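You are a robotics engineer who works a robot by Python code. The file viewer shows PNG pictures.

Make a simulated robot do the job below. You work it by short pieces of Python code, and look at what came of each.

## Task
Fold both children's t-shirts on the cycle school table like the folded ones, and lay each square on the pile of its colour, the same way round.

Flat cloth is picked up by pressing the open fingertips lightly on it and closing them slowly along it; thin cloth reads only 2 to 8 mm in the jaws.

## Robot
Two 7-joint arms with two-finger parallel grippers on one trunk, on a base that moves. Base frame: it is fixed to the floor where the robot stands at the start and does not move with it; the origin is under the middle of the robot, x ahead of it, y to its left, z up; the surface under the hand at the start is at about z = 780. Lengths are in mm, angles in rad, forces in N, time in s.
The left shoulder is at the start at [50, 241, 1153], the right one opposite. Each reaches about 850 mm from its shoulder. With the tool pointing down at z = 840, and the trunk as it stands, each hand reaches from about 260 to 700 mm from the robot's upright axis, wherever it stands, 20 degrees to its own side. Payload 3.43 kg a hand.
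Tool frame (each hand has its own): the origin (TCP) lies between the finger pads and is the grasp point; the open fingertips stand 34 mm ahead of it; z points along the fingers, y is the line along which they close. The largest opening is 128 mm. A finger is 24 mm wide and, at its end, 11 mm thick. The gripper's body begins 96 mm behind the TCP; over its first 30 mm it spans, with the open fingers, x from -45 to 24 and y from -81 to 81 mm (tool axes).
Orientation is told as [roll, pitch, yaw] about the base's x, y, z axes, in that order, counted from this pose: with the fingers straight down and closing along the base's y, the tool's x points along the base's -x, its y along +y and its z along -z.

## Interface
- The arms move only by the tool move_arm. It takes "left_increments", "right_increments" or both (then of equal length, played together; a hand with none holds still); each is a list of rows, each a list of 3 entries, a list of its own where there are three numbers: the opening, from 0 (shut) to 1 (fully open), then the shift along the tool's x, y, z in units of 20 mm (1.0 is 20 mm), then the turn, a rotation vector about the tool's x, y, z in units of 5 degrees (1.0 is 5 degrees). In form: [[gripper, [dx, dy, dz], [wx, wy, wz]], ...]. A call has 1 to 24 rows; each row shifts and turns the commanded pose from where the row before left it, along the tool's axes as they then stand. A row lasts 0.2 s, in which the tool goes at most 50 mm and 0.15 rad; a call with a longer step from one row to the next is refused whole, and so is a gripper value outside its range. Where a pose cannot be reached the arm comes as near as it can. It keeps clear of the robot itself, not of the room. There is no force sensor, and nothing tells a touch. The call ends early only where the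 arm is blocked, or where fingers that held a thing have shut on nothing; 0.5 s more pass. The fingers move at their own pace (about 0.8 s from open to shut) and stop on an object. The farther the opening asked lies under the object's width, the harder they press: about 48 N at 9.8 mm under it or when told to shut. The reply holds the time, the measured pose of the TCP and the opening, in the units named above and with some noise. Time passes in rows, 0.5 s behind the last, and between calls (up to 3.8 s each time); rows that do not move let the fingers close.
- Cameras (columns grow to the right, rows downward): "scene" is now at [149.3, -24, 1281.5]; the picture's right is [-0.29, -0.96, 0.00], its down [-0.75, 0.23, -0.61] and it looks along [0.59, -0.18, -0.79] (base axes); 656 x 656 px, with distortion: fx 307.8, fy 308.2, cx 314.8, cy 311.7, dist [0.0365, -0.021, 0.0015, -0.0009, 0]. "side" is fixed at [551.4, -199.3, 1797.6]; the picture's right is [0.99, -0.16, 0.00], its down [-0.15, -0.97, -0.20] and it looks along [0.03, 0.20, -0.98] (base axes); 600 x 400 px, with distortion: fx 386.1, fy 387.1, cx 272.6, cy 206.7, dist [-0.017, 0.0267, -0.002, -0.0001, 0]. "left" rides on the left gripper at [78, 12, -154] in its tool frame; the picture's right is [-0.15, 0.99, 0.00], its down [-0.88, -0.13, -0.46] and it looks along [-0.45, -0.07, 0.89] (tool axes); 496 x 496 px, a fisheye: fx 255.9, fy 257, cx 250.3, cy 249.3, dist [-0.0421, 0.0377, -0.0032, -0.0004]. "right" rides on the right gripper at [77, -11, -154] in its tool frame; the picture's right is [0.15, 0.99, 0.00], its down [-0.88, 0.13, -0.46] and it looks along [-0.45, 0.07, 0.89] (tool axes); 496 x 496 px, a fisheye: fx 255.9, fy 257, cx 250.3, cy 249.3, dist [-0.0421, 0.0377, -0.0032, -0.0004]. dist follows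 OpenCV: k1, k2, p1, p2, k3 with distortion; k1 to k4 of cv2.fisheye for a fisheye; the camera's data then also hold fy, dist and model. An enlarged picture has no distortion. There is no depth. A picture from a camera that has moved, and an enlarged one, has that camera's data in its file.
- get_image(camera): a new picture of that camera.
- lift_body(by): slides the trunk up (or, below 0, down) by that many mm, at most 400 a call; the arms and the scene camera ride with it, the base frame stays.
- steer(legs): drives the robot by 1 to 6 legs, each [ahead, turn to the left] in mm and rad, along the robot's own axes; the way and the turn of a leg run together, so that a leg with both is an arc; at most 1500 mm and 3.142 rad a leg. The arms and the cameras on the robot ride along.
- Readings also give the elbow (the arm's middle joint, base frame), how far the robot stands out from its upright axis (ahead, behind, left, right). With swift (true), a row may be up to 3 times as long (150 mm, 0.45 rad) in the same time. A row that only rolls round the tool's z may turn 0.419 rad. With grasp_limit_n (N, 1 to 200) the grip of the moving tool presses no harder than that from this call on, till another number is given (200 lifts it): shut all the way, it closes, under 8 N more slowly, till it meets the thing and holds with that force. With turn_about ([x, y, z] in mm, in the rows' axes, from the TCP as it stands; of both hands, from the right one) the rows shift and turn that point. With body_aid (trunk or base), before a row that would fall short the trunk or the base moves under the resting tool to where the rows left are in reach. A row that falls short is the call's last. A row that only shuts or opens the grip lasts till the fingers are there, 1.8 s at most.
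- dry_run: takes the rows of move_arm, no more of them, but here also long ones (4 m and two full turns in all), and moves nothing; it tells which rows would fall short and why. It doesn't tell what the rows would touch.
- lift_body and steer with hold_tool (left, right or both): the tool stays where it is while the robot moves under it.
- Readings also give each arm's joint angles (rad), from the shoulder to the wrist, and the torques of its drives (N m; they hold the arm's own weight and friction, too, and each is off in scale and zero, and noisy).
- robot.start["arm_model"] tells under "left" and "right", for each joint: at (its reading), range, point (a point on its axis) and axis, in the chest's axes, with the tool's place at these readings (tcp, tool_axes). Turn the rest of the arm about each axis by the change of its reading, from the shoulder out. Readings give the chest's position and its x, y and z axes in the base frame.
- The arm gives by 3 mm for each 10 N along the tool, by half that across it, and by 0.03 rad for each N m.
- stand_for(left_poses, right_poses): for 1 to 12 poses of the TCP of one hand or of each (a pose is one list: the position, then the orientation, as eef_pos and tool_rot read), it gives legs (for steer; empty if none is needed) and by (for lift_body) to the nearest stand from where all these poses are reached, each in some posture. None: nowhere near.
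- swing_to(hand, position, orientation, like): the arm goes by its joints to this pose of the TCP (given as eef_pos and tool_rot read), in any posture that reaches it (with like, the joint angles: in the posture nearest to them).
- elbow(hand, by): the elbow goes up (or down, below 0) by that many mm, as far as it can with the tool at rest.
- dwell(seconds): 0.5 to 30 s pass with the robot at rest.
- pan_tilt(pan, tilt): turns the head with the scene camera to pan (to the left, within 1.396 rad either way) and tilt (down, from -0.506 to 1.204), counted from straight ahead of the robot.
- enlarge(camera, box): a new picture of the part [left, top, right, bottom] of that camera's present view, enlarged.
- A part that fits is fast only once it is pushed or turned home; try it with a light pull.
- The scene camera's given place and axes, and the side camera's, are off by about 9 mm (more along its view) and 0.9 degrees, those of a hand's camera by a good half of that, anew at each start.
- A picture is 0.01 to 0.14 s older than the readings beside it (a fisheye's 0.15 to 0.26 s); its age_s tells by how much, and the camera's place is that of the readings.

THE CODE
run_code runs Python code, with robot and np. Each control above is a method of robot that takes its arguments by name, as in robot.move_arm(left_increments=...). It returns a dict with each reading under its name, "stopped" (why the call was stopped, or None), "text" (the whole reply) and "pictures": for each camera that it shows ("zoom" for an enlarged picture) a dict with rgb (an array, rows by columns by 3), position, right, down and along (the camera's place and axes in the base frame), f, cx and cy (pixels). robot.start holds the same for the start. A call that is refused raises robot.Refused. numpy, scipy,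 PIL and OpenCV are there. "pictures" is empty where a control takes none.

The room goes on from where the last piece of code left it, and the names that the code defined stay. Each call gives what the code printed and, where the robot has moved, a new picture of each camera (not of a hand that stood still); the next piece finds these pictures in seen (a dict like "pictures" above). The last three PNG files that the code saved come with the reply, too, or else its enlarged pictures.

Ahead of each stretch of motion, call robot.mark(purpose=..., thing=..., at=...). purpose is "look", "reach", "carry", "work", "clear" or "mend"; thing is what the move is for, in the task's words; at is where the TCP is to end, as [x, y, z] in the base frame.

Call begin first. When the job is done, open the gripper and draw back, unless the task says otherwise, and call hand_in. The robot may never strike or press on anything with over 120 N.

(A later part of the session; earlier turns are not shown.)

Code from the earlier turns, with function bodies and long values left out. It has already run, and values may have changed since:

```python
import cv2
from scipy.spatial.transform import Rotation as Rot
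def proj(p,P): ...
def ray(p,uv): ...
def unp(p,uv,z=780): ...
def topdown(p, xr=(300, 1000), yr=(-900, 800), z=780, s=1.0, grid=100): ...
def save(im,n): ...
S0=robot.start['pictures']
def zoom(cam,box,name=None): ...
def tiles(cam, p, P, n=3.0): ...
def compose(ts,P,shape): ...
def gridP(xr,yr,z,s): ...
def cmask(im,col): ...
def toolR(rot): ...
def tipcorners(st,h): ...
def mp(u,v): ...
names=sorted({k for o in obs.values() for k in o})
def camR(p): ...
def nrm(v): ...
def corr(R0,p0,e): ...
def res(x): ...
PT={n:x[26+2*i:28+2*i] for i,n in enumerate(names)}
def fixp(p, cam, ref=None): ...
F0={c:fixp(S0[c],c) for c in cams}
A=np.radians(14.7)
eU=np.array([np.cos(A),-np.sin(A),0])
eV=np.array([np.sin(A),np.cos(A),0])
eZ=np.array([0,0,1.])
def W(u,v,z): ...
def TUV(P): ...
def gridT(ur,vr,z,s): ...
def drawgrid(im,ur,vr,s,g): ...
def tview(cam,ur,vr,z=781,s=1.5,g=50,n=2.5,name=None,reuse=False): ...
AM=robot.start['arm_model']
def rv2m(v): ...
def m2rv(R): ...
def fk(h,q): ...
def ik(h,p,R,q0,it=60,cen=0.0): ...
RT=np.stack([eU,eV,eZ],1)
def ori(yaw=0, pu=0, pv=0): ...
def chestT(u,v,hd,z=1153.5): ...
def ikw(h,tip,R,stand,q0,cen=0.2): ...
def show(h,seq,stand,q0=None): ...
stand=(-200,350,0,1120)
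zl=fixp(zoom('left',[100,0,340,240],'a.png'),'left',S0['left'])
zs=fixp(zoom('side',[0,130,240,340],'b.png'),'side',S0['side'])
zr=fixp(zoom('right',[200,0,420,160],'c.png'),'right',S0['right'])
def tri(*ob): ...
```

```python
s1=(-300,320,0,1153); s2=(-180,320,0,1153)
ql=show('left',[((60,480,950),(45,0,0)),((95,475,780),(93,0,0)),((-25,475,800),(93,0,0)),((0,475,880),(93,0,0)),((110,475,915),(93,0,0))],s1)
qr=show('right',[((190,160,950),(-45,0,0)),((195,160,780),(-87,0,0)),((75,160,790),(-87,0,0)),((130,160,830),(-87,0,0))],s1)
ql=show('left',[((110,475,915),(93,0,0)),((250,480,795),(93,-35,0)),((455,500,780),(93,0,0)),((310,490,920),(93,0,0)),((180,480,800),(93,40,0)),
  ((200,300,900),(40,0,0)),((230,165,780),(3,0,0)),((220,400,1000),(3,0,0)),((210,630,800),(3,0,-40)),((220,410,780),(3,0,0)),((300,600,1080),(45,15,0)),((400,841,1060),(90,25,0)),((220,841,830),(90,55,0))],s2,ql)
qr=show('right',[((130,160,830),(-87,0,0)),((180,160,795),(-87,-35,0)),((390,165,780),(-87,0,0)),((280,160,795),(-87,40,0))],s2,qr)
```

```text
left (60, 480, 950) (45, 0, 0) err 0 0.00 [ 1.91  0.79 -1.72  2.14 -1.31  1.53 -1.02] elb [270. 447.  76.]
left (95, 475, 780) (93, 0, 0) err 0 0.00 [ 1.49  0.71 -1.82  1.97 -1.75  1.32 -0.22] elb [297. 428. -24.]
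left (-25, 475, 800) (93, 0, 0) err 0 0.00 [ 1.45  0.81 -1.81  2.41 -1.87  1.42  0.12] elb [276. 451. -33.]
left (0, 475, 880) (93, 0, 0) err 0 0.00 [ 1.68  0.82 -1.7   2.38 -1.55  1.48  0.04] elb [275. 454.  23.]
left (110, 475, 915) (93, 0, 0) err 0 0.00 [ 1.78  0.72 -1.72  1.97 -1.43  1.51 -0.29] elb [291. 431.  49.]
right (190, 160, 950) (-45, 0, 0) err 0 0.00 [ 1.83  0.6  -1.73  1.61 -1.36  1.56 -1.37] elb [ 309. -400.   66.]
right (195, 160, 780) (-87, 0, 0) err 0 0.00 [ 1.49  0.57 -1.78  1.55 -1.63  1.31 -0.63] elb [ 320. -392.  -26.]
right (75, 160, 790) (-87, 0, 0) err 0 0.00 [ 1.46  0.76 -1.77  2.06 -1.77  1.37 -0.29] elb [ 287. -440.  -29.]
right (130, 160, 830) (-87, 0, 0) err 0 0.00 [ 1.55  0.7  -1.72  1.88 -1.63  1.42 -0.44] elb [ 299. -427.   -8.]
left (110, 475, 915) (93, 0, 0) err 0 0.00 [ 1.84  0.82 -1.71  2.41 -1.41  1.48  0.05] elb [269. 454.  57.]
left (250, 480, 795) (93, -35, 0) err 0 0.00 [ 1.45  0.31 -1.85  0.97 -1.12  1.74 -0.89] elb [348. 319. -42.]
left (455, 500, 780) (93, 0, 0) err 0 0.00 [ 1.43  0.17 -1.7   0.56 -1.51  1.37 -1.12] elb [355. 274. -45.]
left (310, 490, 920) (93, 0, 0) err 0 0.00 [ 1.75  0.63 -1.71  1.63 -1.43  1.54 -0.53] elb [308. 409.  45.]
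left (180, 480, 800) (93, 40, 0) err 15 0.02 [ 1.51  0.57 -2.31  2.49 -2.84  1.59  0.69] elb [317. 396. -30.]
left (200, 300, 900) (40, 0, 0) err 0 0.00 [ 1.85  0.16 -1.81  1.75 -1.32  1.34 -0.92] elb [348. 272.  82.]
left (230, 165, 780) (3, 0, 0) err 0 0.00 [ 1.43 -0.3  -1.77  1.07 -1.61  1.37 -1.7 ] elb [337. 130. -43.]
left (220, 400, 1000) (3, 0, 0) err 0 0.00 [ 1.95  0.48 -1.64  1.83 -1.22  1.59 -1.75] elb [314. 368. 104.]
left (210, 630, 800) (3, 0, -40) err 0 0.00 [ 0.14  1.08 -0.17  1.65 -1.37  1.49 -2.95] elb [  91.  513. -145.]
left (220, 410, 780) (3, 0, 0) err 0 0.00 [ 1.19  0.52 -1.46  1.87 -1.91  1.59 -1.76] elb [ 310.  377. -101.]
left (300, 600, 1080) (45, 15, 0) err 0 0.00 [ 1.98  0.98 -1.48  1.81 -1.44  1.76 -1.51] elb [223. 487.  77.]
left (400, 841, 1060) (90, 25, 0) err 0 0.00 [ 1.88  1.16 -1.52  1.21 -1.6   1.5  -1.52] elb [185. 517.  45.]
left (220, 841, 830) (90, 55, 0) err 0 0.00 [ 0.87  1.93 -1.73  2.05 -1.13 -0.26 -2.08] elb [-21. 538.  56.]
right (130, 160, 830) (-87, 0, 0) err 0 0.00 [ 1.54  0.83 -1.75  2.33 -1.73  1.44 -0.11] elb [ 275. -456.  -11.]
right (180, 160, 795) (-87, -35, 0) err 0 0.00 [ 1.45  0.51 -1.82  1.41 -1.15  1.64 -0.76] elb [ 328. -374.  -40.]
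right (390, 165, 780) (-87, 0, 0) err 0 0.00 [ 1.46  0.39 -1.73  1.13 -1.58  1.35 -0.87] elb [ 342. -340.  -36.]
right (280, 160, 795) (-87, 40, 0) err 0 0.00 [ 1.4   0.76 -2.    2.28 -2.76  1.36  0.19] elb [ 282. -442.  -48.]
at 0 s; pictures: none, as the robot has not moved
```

```python
from scipy.spatial.transform import Slerp
from scipy.interpolate import PchipInterpolator
ST=dict(robot.start); HS=('left','right')
CMD={}; GR={'left':1.0,'right':1.0}
def meas(h): return np.array(ST[h+'_eef_pos'],float),toolR(ST[h+'_tool_rot'])
def sync(hs=HS):
    for h in hs: CMD[h]=meas(h)
sync()
def upd(r):
    for k,v in r.items():
        if k!='pictures': ST[k]=v
    if r.get('stopped'): print('STOPPED',r['stopped'])
    return r
def tipof(p,R): return TUV(p+R[:,2]*34)
def base():
    x,y,hd=ST['robot x, y, heading']; t=TUV([x,y]); return np.array([t[0],t[1],np.degrees(hd+A)])
def rep(hs=HS):
    print('t',ST['clock'],'base',base().round(1),'chest',TUV(ST['chest position']).round(1))
    for h in hs:
        p,R=meas(h); pc,Rc=CMD[h]
        print(h,'tip',tipof(p,R).round(1),'cmd',tipof(pc,Rc).round(1),'dR',np.degrees(RT.T@m2rv(R@Rc.T)).round(1),'gap',ST[h+'_finger_gap'],'q',np.round(ST[h+'_joint angles'],2),'tq',np.round(ST[h+'_joint torques'],1))
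def drive_to(u,v,hd,rev=False):
    b=base(); d=np.array([u-b[0],v-b[1]]); a=np.arctan2(d[1],d[0]); L=np.linalg.norm(d)
    if rev: a+=np.pi; L=-L
    wrap=lambda t:(t+np.pi)%(2*np.pi)-np.pi
    return [[0,float(wrap(a-np.radians(b[2])))],[float(L),0],[0,float(wrap(np.radians(hd)-a))]]
legs=drive_to(-300,320,0); print(legs)
robot.mark(purpose='reach',thing='yellow t-shirt',at=W(95,475,814).round().tolist())
r=upd(robot.steer(legs=legs)); print(r['text'])
r=upd(robot.pan_tilt(pan=0.1,tilt=1.0))
sync(); rep()
```

```text
[[0, 1.154944757767737], [322.5597008481935, 0], [0, -1.4175081578109037]]
clock: 8.7
left_eef_pos: [425.6, 350.3, 1112.8]
left_tool_rot: [0.0, 0.002, -0.277]
left_finger_gap: 128.1
left_joint angles: [2.075, 0.702, -1.34, 2.187, -0.922, 1.77, -1.543]
left_joint torques: [7.38, 0.07, 6.09, -3.83, 0.02, -0.25, 0.05]
left_elbow: [499.0, 633.0, 1278.0]
right_eef_pos: [576.4, 62.4, 1077.1]
right_tool_rot: [0.002, 0.0, -0.279]
right_finger_gap: 128.1
right_joint angles: [1.869, 0.391, -1.503, 1.382, -1.326, 1.796, -2.112]
right_joint torques: [14.83, 0.11, 5.13, -2.04, -0.01, 0.19, -0.05]
right_elbow: [350.0, -123.0, 1241.0]
trunk travel left (down, up): [-325.0, 76.0]
robot x, y, heading: [125.5, 293.1, -0.277]
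stands out: [540.0, 280.0, 490.0, 400.0]
chest position: [125.7, 296.3, 1153.5]
chest axes: [[0.9615, -0.2748, 0.0], [0.2748, 0.9615, -0.0002], [0.0, 0.0002, 1.0]]
head pan, tilt: [-0.293, 0.908]
t 9.9 base [-301.1  315.3   -1.3] chest [-301.6  318.3 1153.5]
left tip [ -25.2  446.5 1078.9] cmd [ -25.2  446.5 1078.9] dR [0. 0. 0.] gap 128.1 q [ 2.08  0.7  -1.34  2.19 -0.92  1.77 -1.54] tq [ 7.2 -0.9  6.2 -3.8  0.  -0.2  0. ]
right tip [ 193.7  206.4 1043.1] cmd [ 193.7  206.4 1043.1] dR [0. 0. 0.] gap 128.1 q [ 1.87  0.39 -1.5   1.38 -1.33  1.8  -2.11] tq [15.2  0.1  5.4 -2.2  0.1  0.  -0. ]
at 10 s; pictures: scene, right, left, side
```

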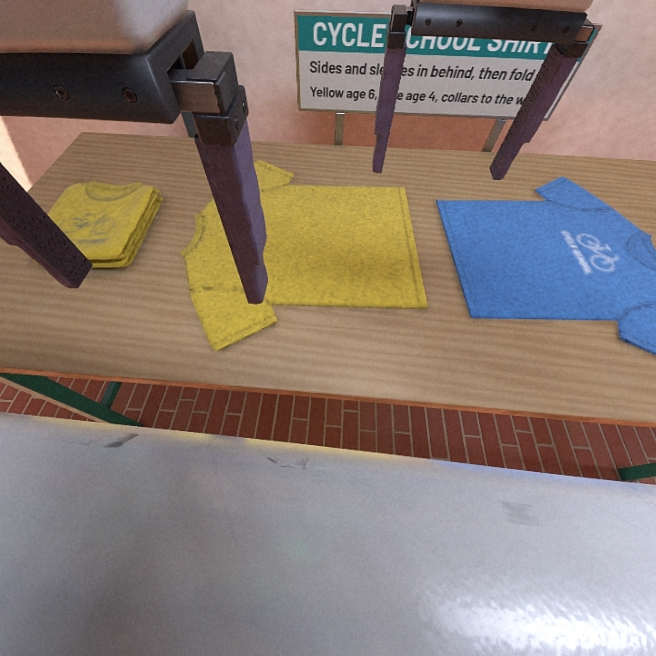

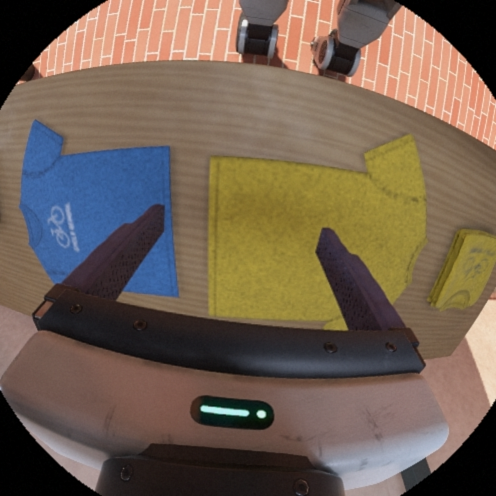

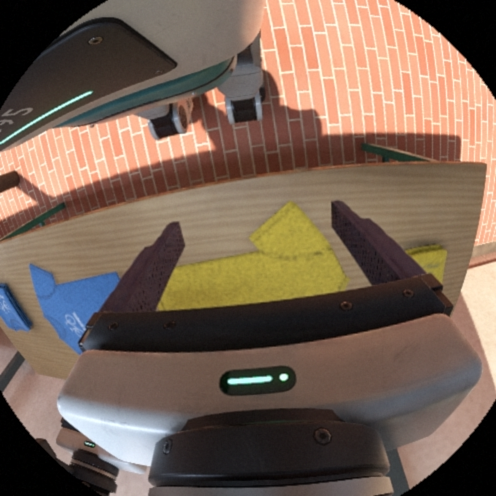

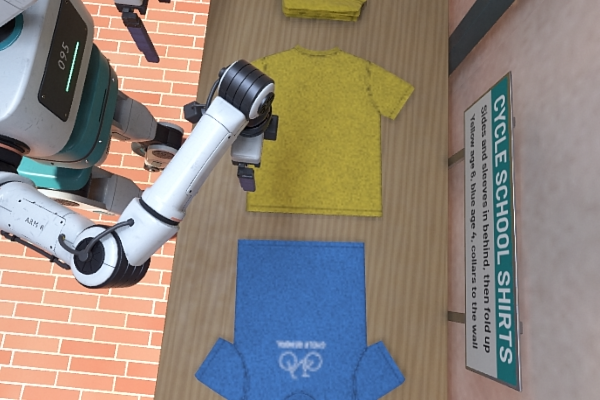

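```python
def dots(im,ur,vr,s,pts,col=(255,0,0)):
    for t in pts: cv2.circle(im,(int(round((vr[1]-t[1])*s)),int(round((ur[1]-t[0])*s))),2,col,-1)
    return im
ur=(0,680); vr=(-420,1000)
kp=[TUV(PT[n]) for n in names]
for cam,nm in(('scene','a'),('right','b'),('left','c')):
    im=tview(cam,ur,vr,s=1.2,g=100); save(dots(im,ur,vr,1.2,kp),nm+'.png')
```

```text
at 10 s; pictures: a.png, b.png, c.png
```

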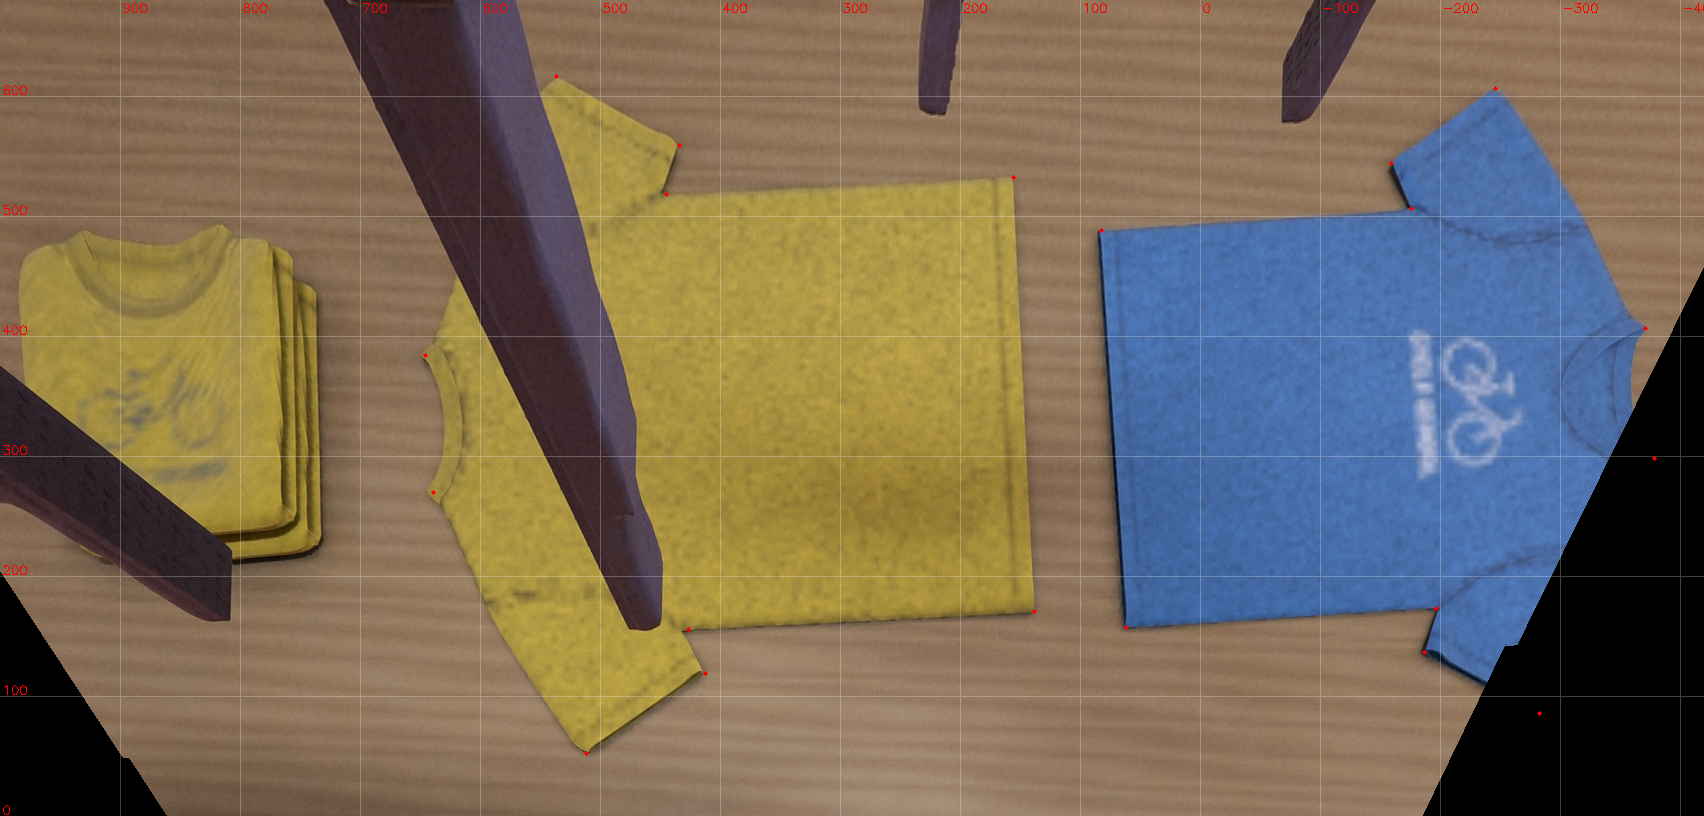

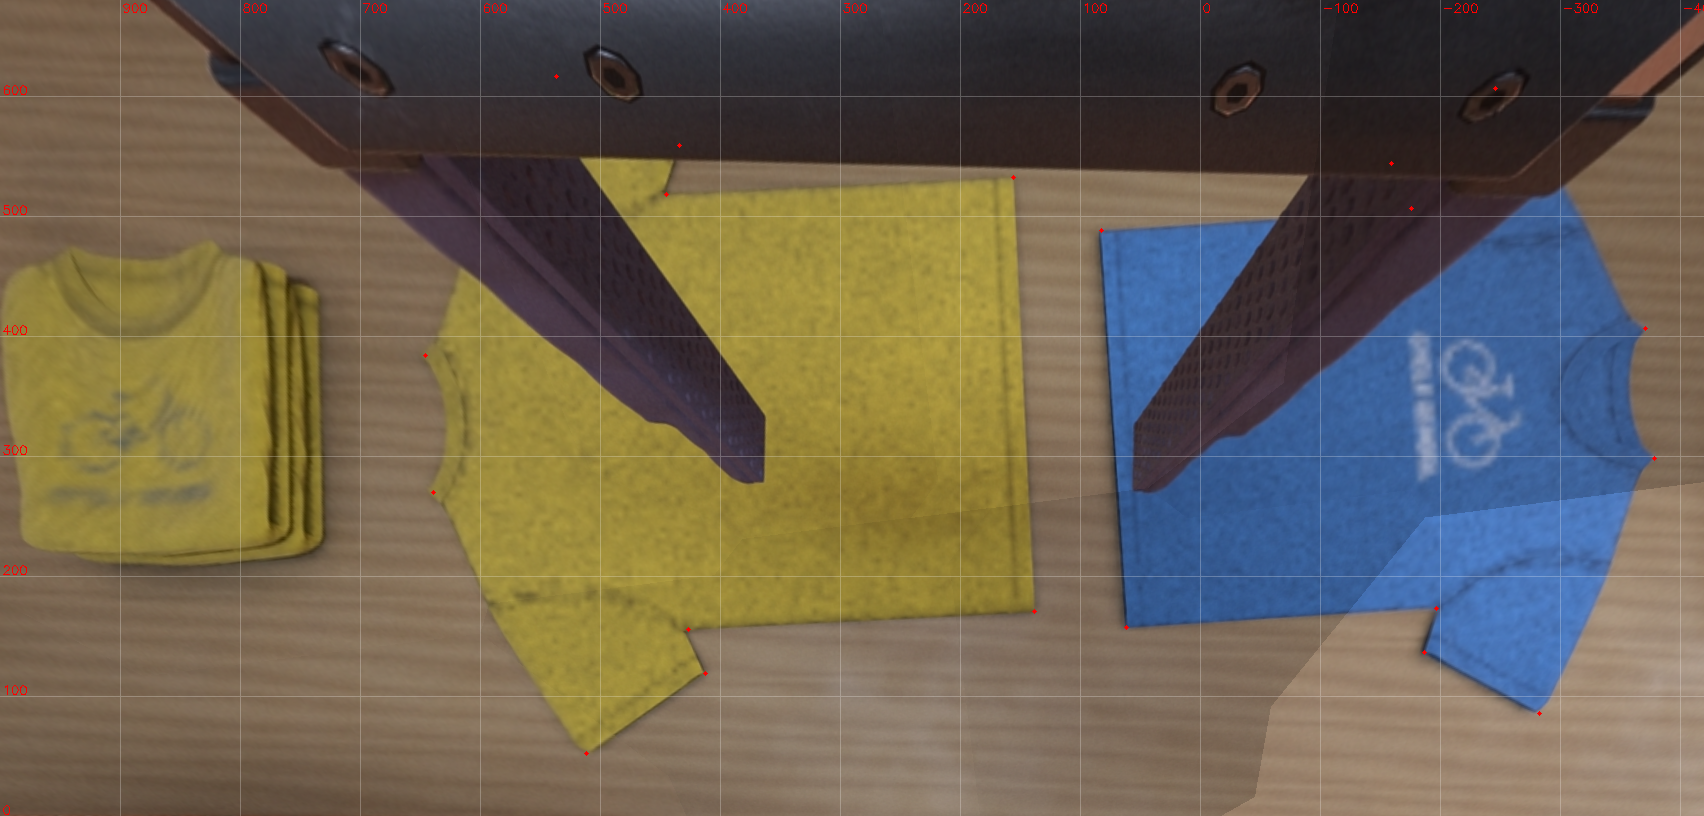

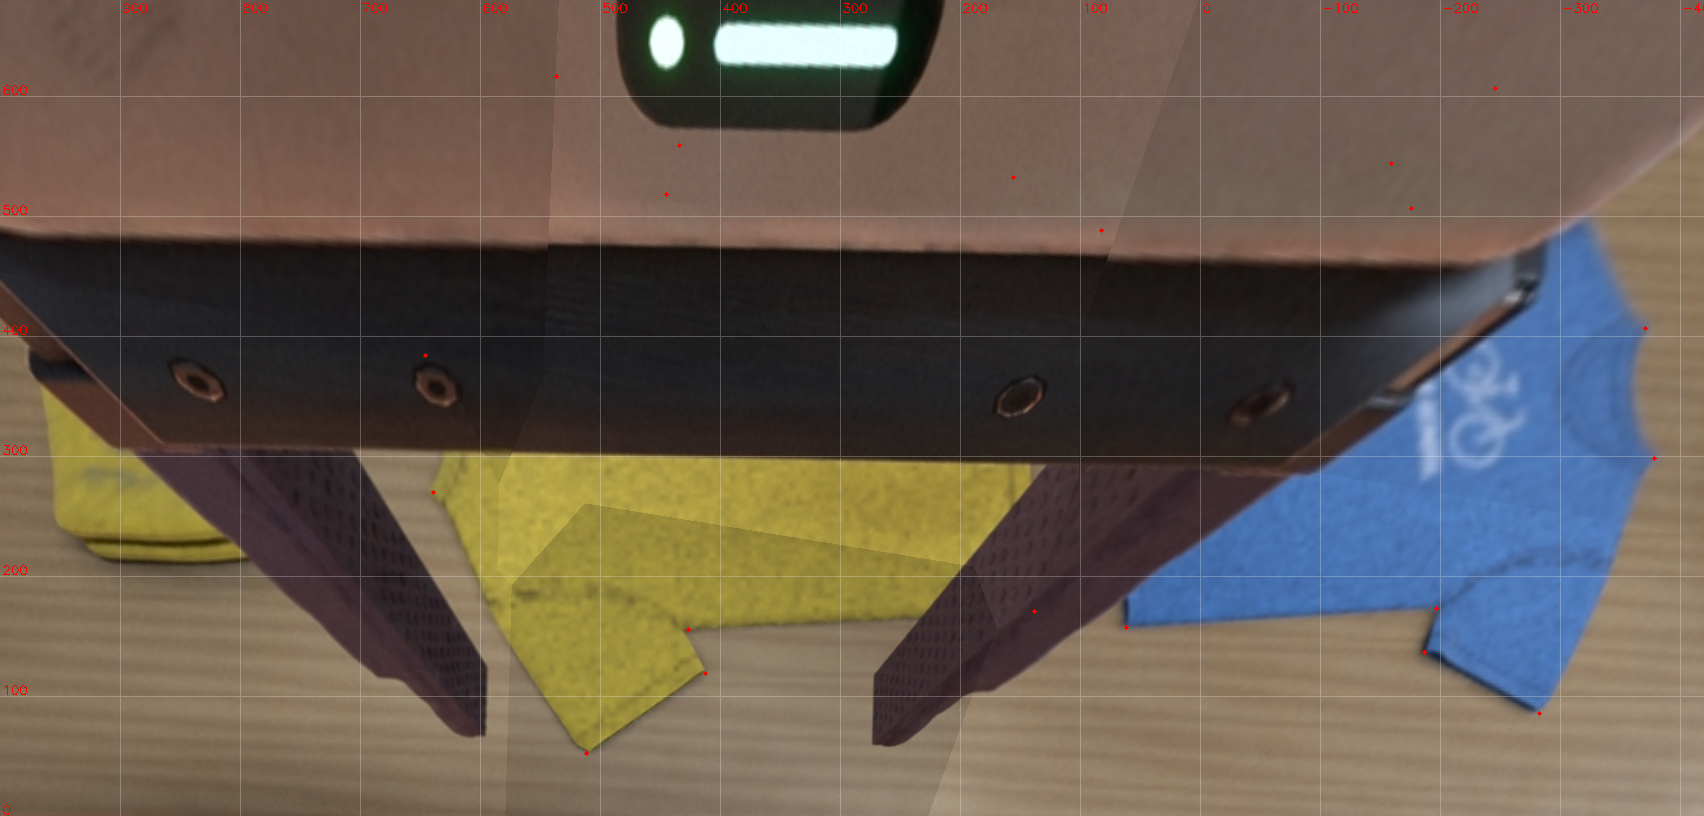

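```python
def par(p,R,yaw_near=0):
    M=RT.T@R@np.diag([-1.,1,-1]); z=M[:,2]; ax=np.cross([0,0,1],z); s=np.linalg.norm(ax)
    sw=ax/s*np.arctan2(s,z[2]) if s>1e-9 else np.zeros(3)
    Tw=rv2m(sw).T@M; yaw=np.degrees(np.arctan2(Tw[1,0],Tw[0,0])); yaw+=360*np.round((yaw_near-yaw)/360)
    return np.r_[tipof(p,R),yaw,-np.degrees(sw[1]),np.degrees(sw[0])]
def pose(k):
    R=ori(*k[3:6]); return W(*k[:3])-R[:,2]*34,R
YN={'left':90,'right':-90}
def cur(h): return np.r_[par(*CMD[h],YN[h]),GR[h]*128]
def plan(keys,v=40,w=0.125,ease=2):
    # keys[h]: list of (u,v,z,yaw,pu,pv,gap); same count for both hands
    K={h:np.vstack([cur(h)]+[np.array(k,float) for k in ks]) for h,ks in keys.items()}
    n=len(next(iter(K.values())))
    seg=np.max([np.maximum(np.linalg.norm(np.diff(k[:,:3],axis=0),axis=1)/v,np.radians(np.linalg.norm(np.diff(k[:,3:6],axis=0),axis=1))/w) for k in K.values()],0)+0.05
    t=np.r_[0,np.cumsum(seg)]; sp={h:PchipInterpolator(t,k) for h,k in K.items()}
    td=np.linspace(0,t[-1],300); c=np.zeros(299)
    for h in K:
        ps=[pose(k) for k in sp[h](td)]; tp=sp[h](td)[:,:3]
        c=np.maximum(c,[max(np.linalg.norm(b[0]-a[0])/v,np.linalg.norm(m2rv(a[1].T@b[1]))/w) for a,b in zip(ps,ps[1:])])
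    c=np.maximum(c,np.linalg.norm(np.diff(next(iter(sp.values()))(td)[:,:3],axis=0),axis=1)/v)+1e-6
    C=np.r_[0,np.cumsum(c)]; N=1
    while True:
        wt=np.minimum(1,np.minimum(np.arange(1,N+1),np.arange(N,0,-1))/(ease+1))
        if wt.sum()>=C[-1]: break
        N+=1
    ts=np.interp(np.cumsum(wt)/wt.sum()*C[-1],C,td)
    return {h:sp[h](ts) for h in K}
def torows(h,ks,start=None):
    p,R=start or CMD[h]; rows=[]; out=[]
    for k in ks:
        p2,R2=pose(k); rows.append([float(np.clip(k[6]/128,0,1)),(R.T@(p2-p)/20).tolist(),(np.degrees(m2rv(R.T@R2))/5).tolist()]); p,R=p2,R2; out.append((p,R))
    return rows,out
def dry(pl):
    kw={h+'_increments':torows(h,ks)[0][:24] for h,ks in pl.items()}
    t=robot.dry_run(**kw)['text']; print('DRY',len(next(iter(pl.values()))),'rows:',t[:600]); return t
def run(pl,**kw):
    N=len(next(iter(pl.values()))); nc=int(np.ceil(N/24)); b=np.linspace(0,N,nc+1).round().astype(int)
    for i0,i1 in zip(b,b[1:]):
        a={};o={}
        for h,ks in pl.items(): a[h+'_increments'],o[h]=torows(h,ks[i0:i1])
        r=upd(robot.move_arm(**a,**kw))
        for h in pl: CMD[h]=o[h][-1]; GR[h]=a[h+'_increments'][-1][0]
        extra=[l for l in r['text'].split('\n') if not any(l.startswith(k) for k in r if k not in('text',))]
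        if extra: print(extra)
        if r.get('stopped'): return r
    return r
def mark(purpose,thing,k): robot.mark(purpose=purpose,thing=thing,at=pose(np.array(k,float))[0].round().tolist())
class Fr:
    def __init__(s,o,top):
        s.o=np.array(o,float); a=np.array(top,float)-s.o; s.L=np.linalg.norm(a); s.a=a/s.L
        s.n=np.array([s.a[1],-s.a[0]]); s.n*=np.sign(s.n[0]); s.ang=np.degrees(np.arctan2(s.n[1],s.n[0]))
    def __call__(s,a,t): return s.o+a*s.a+t*s.n
    def inv(s,p): d=np.array(p)[...,:2]-s.o; return np.stack([d@s.a,d@s.n],-1)
FY=Fr((351.5,147),(327,642.5)); print(FY.ang)
gl=FY(345,-231); gr=FY(22,-153); yl=90+FY.ang; yr_=-90+FY.ang
pl=plan({'left':[(gl[0]-15,gl[1],880,yl-12,0,0,48),(*gl,795,yl,0,0,40)],'right':[(gr[0],gr[1],870,yr_+12,0,0,48),(*gr,795,yr_,0,0,40)]})
dry(pl)
```

```text
2.8306847816881437
DRY 16 rows: every row is in reach
at 10 s; pictures: scene, side
```

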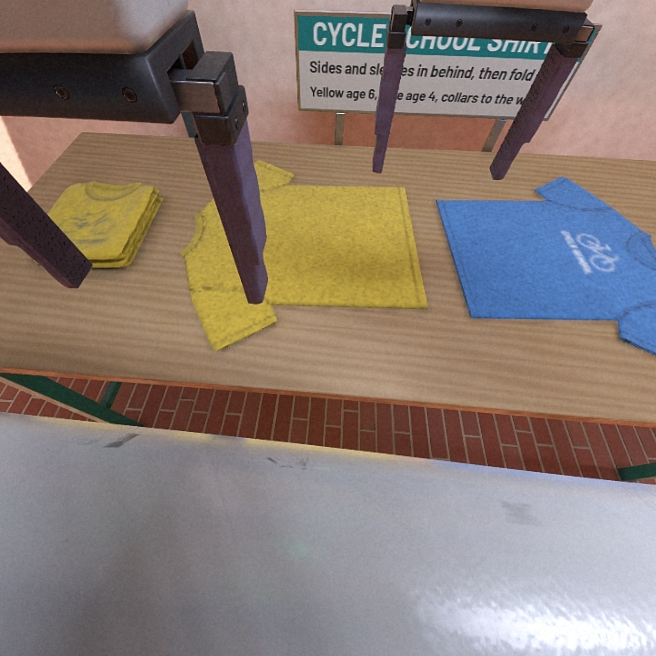

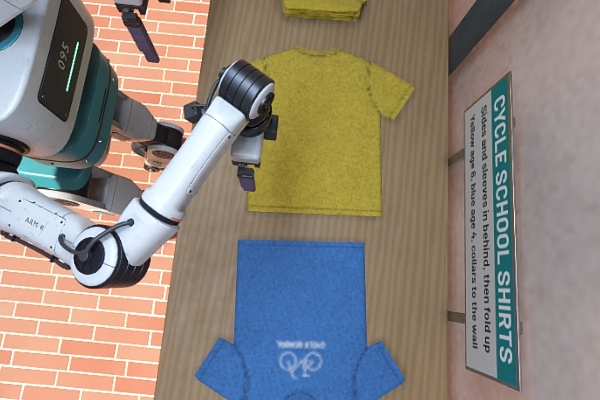

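```python
def quant(pl):
    # no opening steps under 5 mm
    for h,ks in pl.items():
        g=ks[:,6].copy(); out=g.copy(); nxt=g[-1]
        for i in range(len(g)-1,-1,-1):
            if abs(g[i]-nxt)>=5: nxt=g[i]
            out[i]=nxt
        g0=GR[h]*128
        for i in range(len(g)):
            if abs(out[i]-g0)<5 and abs(out[-1]-out[i])>1e-6: out[i]=g0
            else: break
        ks[:,6]=out
    return pl
pl=quant(plan({'left':[(gl[0]-15,gl[1],880,yl-12,0,0,40),(*gl,795,yl,0,0,40)],'right':[(gr[0],gr[1],870,yr_+12,0,0,40),(*gr,795,yr_,0,0,40)]}))
print(pl['left'].round(0))
mark('reach','yellow t-shirt',pl['left'][-1]); r=run(pl); rep()
```

```text
[[-2.200e+01  4.480e+02  1.079e+03  1.000e+00 -0.000e+00  0.000e+00
   1.280e+02]
 [-1.500e+01  4.510e+02  1.077e+03  6.000e+00 -0.000e+00  0.000e+00
   1.170e+02]
 [-5.000e+00  4.550e+02  1.073e+03  1.300e+01 -0.000e+00  0.000e+00
   1.060e+02]
 [ 5.000e+00  4.590e+02  1.065e+03  2.000e+01 -0.000e+00  0.000e+00
   9.500e+01]
 [ 1.500e+01  4.630e+02  1.055e+03  2.700e+01 -0.000e+00  0.000e+00
   8.500e+01]
 [ 2.500e+01  4.670e+02  1.041e+03  3.400e+01 -0.000e+00  0.000e+00
   7.600e+01]
 [ 3.500e+01  4.700e+02  1.025e+03  4.100e+01 -0.000e+00  0.000e+00
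   6.700e+01]
 [ 4.400e+01  4.730e+02  1.005e+03  4.800e+01 -0.000e+00  0.000e+00
   5.900e+01]
 [ 5.400e+01  4.750e+02  9.830e+02  5.500e+01 -0.000e+00  0.000e+00
   5.300e+01]
 [ 6.300e+01  4.770e+02  9.580e+02  6.200e+01 -0.000e+00  0.000e+00
   4.700e+01]
 [ 7.300e+01  4.790e+02  9.320e+02  6.900e+01 -0.000e+00  0.000e+00
   4.000e+01]
 [ 8.200e+01  4.800e+02  9.030e+02  7.600e+01 -0.000e+00  0.000e+00
   4.000e+01]
 [ 9.100e+01  4.800e+02  8.720e+02  8.300e+01  0.000e+00  0.000e+00
   4.000e+01]
 [ 9.800e+01  4.800e+02  8.340e+02  8.800e+01  0.000e+00  0.000e+00
   4.000e+01]
 [ 1.020e+02  4.800e+02  8.080e+02  9.100e+01  0.000e+00  0.000e+00
   4.000e+01]
 [ 1.040e+02  4.800e+02  7.950e+02  9.300e+01  0.000e+00  0.000e+00
   4.000e+01]]
t 13.7 base [-301.1  315.3   -1.3] chest [-301.6  318.3 1153.2]
left tip [104.1 480.1 794.7] cmd [103.7 480.2 795. ] dR [-0.1  0.2 -0. ] gap 39.5 q [ 1.63  0.73 -1.94  1.97 -1.66  1.25 -0.26] tq [10.  -0.2  8.5  0.2  0.1 -0.1 -0. ]
right tip [197.3 161.1 794.8] cmd [197.6 161.4 795. ] dR [-0.1  0.2  0.2] gap 39.9 q [ 1.52  0.52 -1.78  1.51 -1.6   1.34 -0.65] tq [15.2  0.4  5.5  0.   0.  -0.  -0.1]
at 14 s; pictures: scene, right, left, side
```

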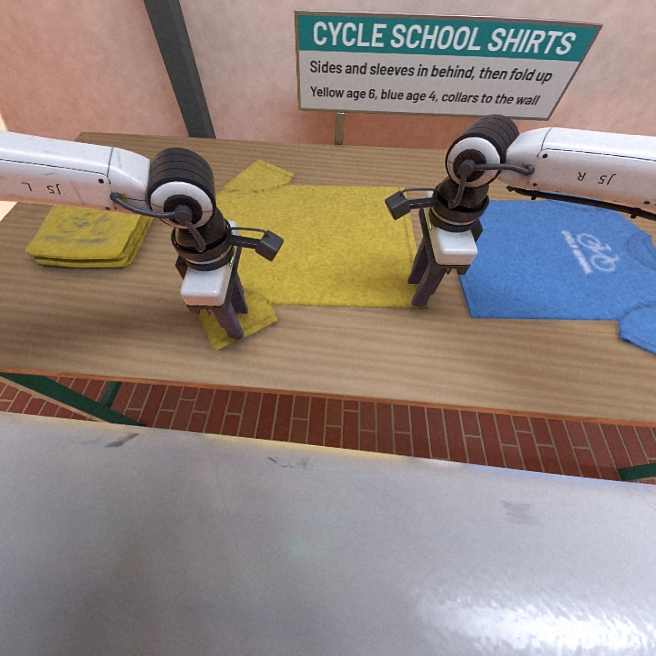

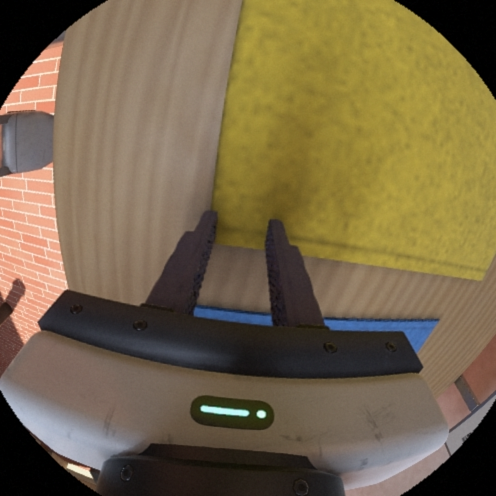

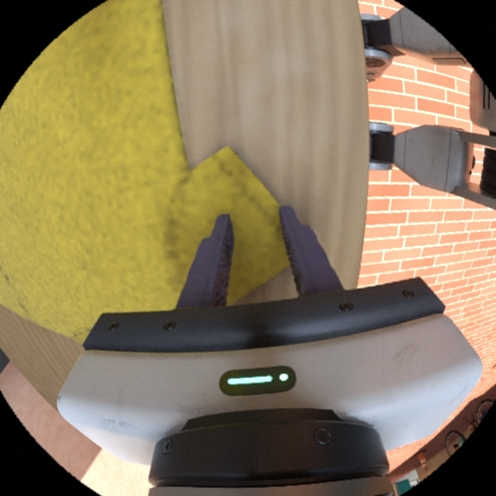

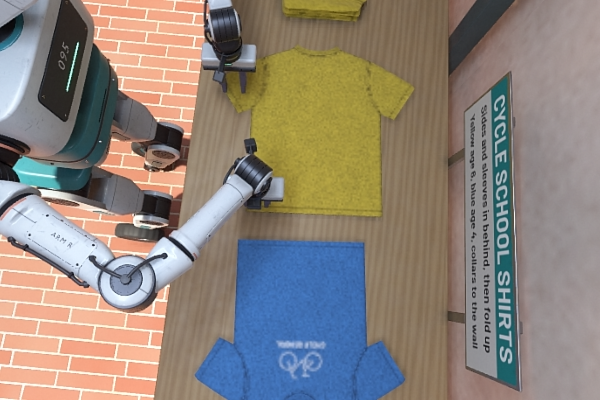

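```python
np.set_printoptions(suppress=True,linewidth=160)
def foot(im,ur,vr,s,h,k=None):
    p,R=meas(h) if k is None else pose(np.array(k,float)); g=(ST[h+'_finger_gap'] if k is None else k[6])/2
    for sy in(-1,1):
        Q=TUV([p+R@np.array([a*12,sy*(g+t),34]) for a,t in((-1,0),(1,0),(1,11),(-1,11))])
        cv2.polylines(im,[np.stack([(vr[1]-Q[:,1])*s,(ur[1]-Q[:,0])*s],1).round().astype(np.int32)],True,(255,0,255),1)
    return im
def handview(h,rad=90,z=781,s=4,n=2.5,pts=()):
    t=tipof(*meas(h)); ur=(int(t[0]-rad),int(t[0]-rad)+2*rad); vr=(int(t[1]-rad),int(t[1]-rad)+2*rad)
    im=tview(h,ur,vr,z=z,s=s,g=20,n=n); return dots(foot(im,ur,vr,s,h),ur,vr,s,pts)
save(np.hstack([handview('left',pts=kp),handview('right',pts=kp)]),'a.png')
```

```text
at 14 s; pictures: a.png
```

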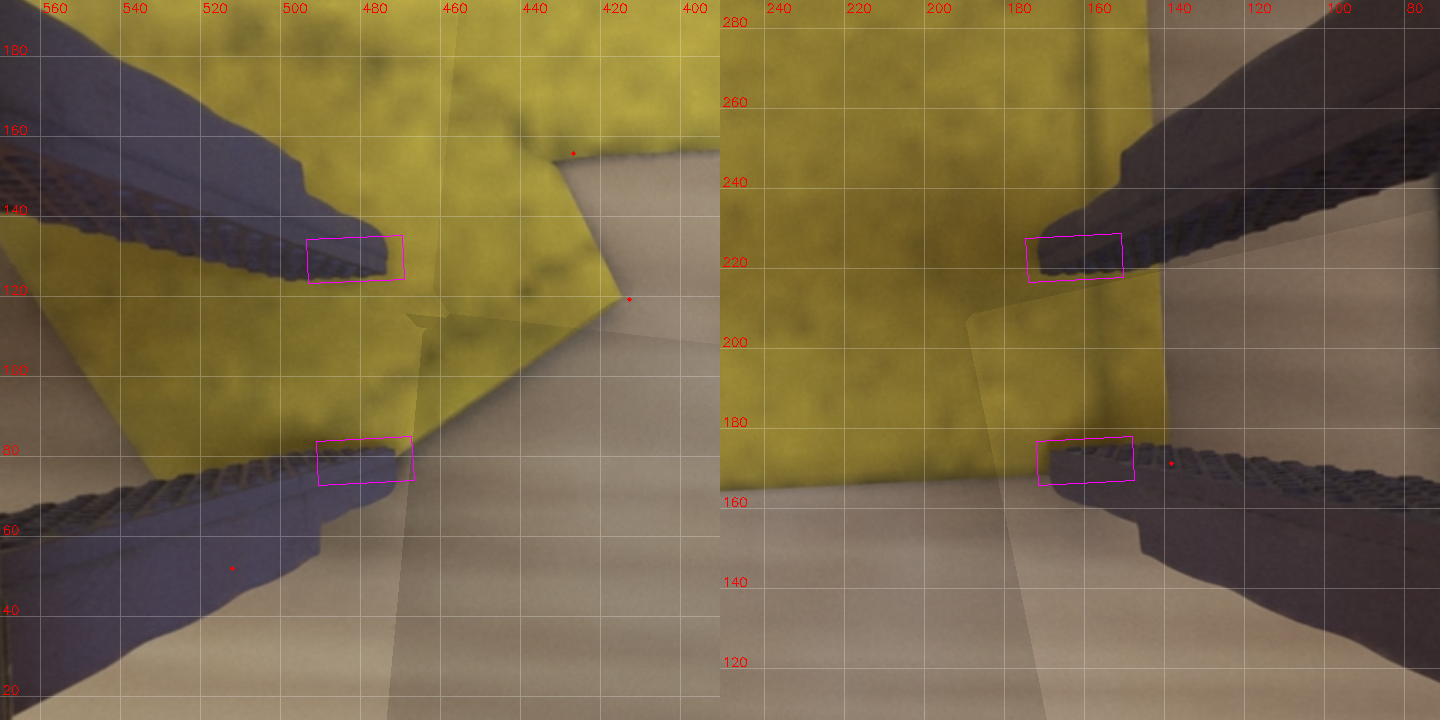

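```python
def line(d,n=3):
    # d[h]=target key; n rows, eased out
    f=1-(1-np.arange(1,n+1)/n)**1.6
    return {h:cur(h)+f[:,None]*(np.array(k,float)-cur(h)) for h,k in d.items()}
gl=FY(346,-229)
pl=line({'left':(*gl,778.5,yl,0,0,40),'right':(*gr,778.5,yr_,0,0,40)},4)
mark('reach','yellow t-shirt',pl['left'][-1]); r=run(pl); rep()
```

```text
t 14.7 base [-301.1  315.3   -1.3] chest [-302.6  318.1 1153.5]
left tip [105.4 480.2 782.3] cmd [105.7 481.3 778.5] dR [-0.2  0.1 -0.2] gap 39.5 q [ 1.6   0.73 -1.95  1.95 -1.68  1.23 -0.26] tq [ 7.7  0.8  5.6 -0.3 -0.1 -0.3 -0.1]
right tip [197.7 161.4 781.8] cmd [197.6 161.4 778.5] dR [ 0.  -0.1  0.2] gap 39.7 q [ 1.5   0.52 -1.79  1.5  -1.62  1.31 -0.65] tq [12.  -1.   3.9 -0.5  0.1 -0.4 -0. ]
at 15 s; pictures: scene, right, left, side
```

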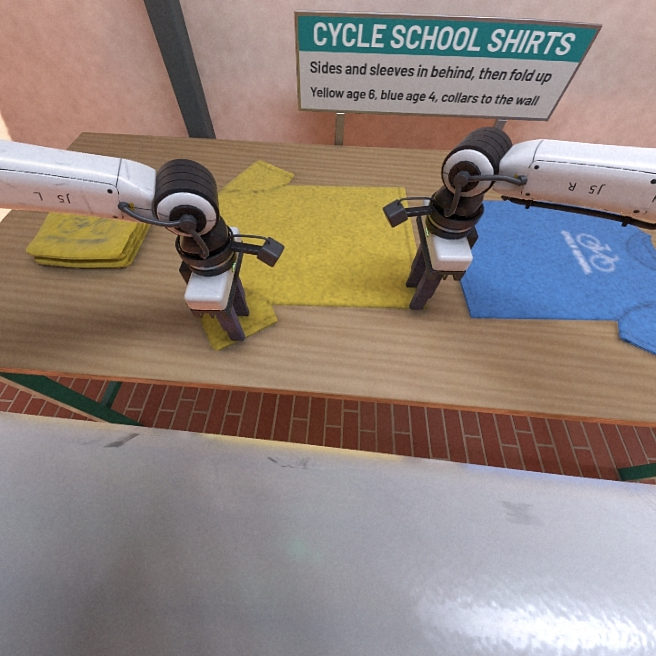

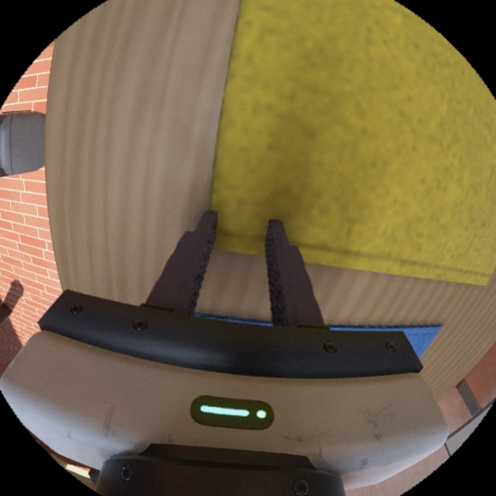

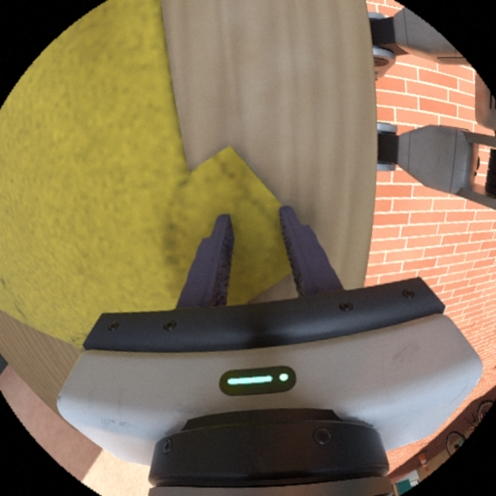

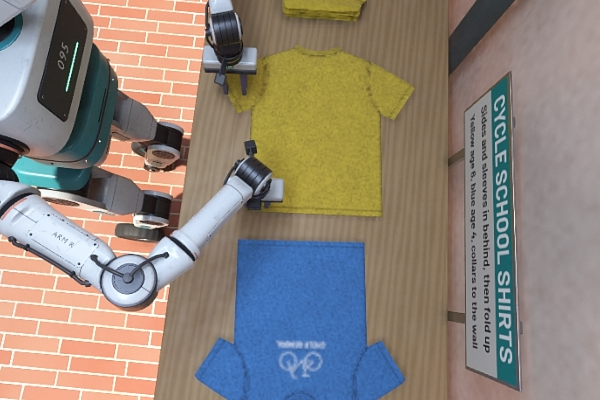

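```python
def grip(gs,hs=HS):
    pl={}
    for h in hs:
        k=np.tile(cur(h),(len(gs),1)); k[:,6]=gs; pl[h]=k
    return pl
pl=grip([34,28,22,16,10,0]); mark('reach','yellow t-shirt',pl['left'][-1]); r=run(pl); rep()
def tipzoom(h,half=60):
    p=robot.get_image(camera=h)['pictures'][h]; P_,R_=meas(h); c=proj(fixp(p,h),P_+R_[:,2]*30)[0]
    return zoom(h,[c[0]-half,c[1]-half,c[0]+half,c[1]+half])['rgb']
save(np.hstack([tipzoom('left'),tipzoom('right')]),'a.png')
```

```text
t 27.3 base [-301.   315.4   -1.3] chest [-302.5  318.3 1153.2]
left tip [106.6 480.4 782.3] cmd [105.7 481.3 778.5] dR [-0.2 -0.2 -0.2] gap 3.8 q [ 1.6   0.73 -1.94  1.95 -1.69  1.23 -0.26] tq [ 7.7  0.2  5.1 -0.  -0.2 -0.2 -0. ]
right tip [197.7 162.2 782.1] cmd [197.6 161.4 778.5] dR [ 0.2 -0.4  0.3] gap 3.4 q [ 1.5   0.52 -1.79  1.51 -1.62  1.31 -0.65] tq [11.7  0.5  3.4 -0.3  0.1  0.3 -0.1]
at 27 s; pictures: scene, right, left, side, a.png
```

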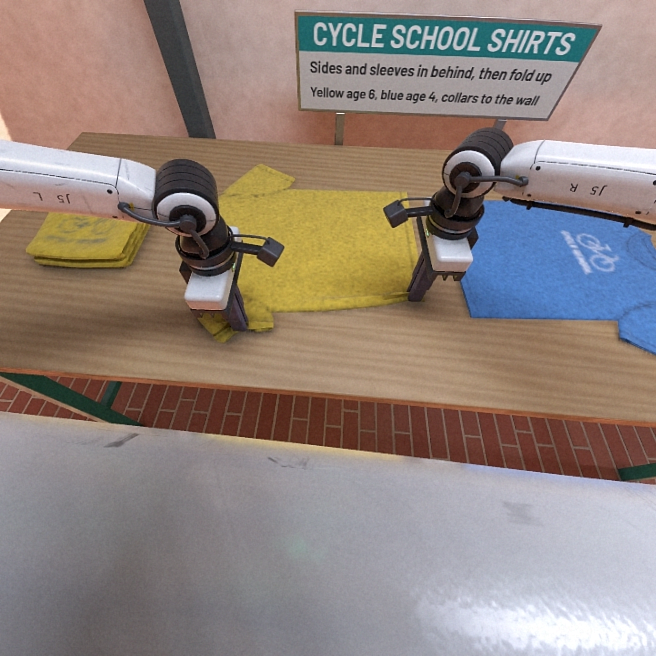

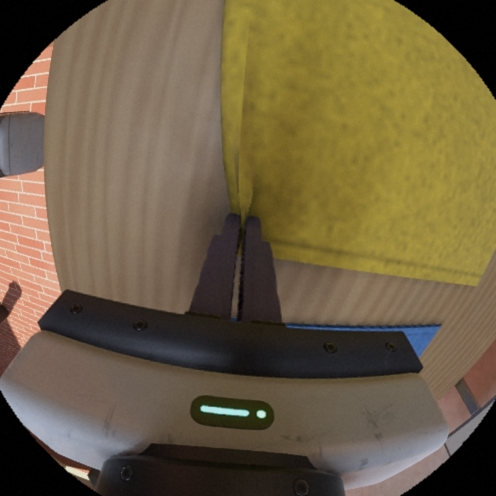

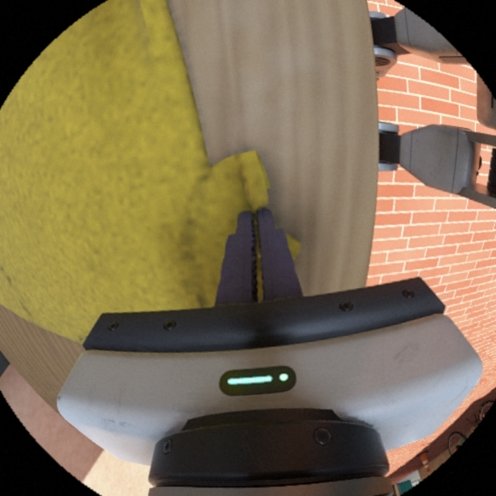

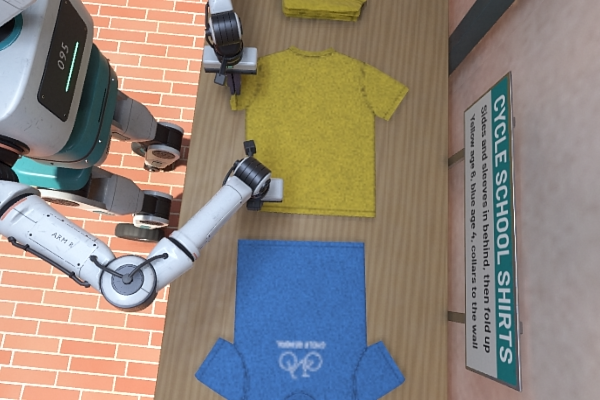

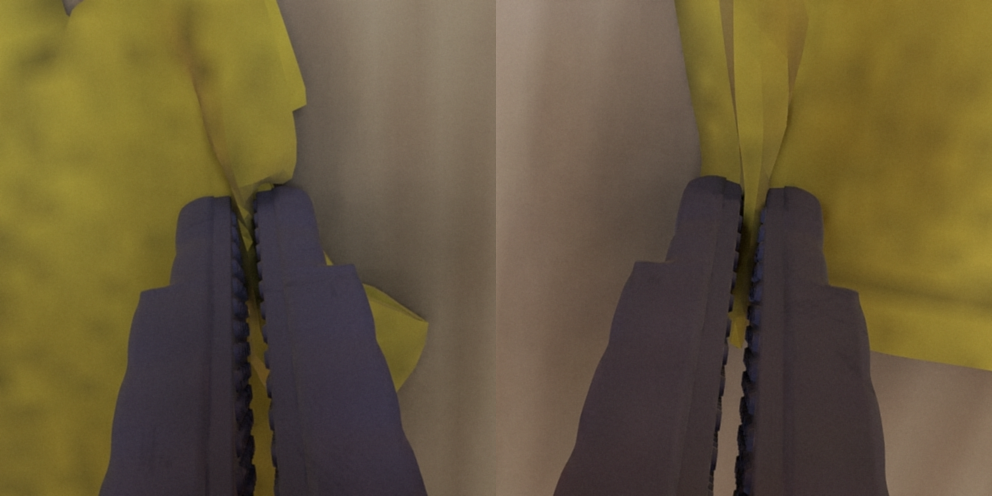

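```python
kl=cur('left'); kr=cur('right'); nn=np.r_[FY.n,0,0,0,0,0]; zz=np.array([0,0,1.,0,0,0,0])
pl=plan({'left':[kl-nn*12+zz*18,kl-nn*105+zz*34],'right':[kr-nn*12+zz*14,kr-nn*107+zz*22]},v=22)
mark('work','yellow t-shirt',pl['left'][-1]); r=run(pl); rep()
tview('side',(-60,680),(50,760),s=1.4,name='a.png');
```

```text
t 29.4 base [-301.   315.4   -1.3] chest [-301.6  318.3 1154.1]
left tip [  1.2 476.3 812.7] cmd [  0.8 476.1 812.5] dR [-0.1  0.1 -0.2] gap 3.6 q [ 1.66  0.81 -1.96  2.36 -1.76  1.3   0.06] tq [ 8.1  0.1  7.   1.3  0.2  0.  -0.1]
right tip [ 90.1 156.6 800.9] cmd [ 90.7 156.1 800.5] dR [0.1 0.2 0.1] gap 3.4 q [ 1.54  0.71 -1.81  1.99 -1.7   1.34 -0.35] tq [12.2 -0.   5.5 -0.3  0.2  0.2 -0. ]
at 30 s; pictures: scene, right, left, side, a.png
```

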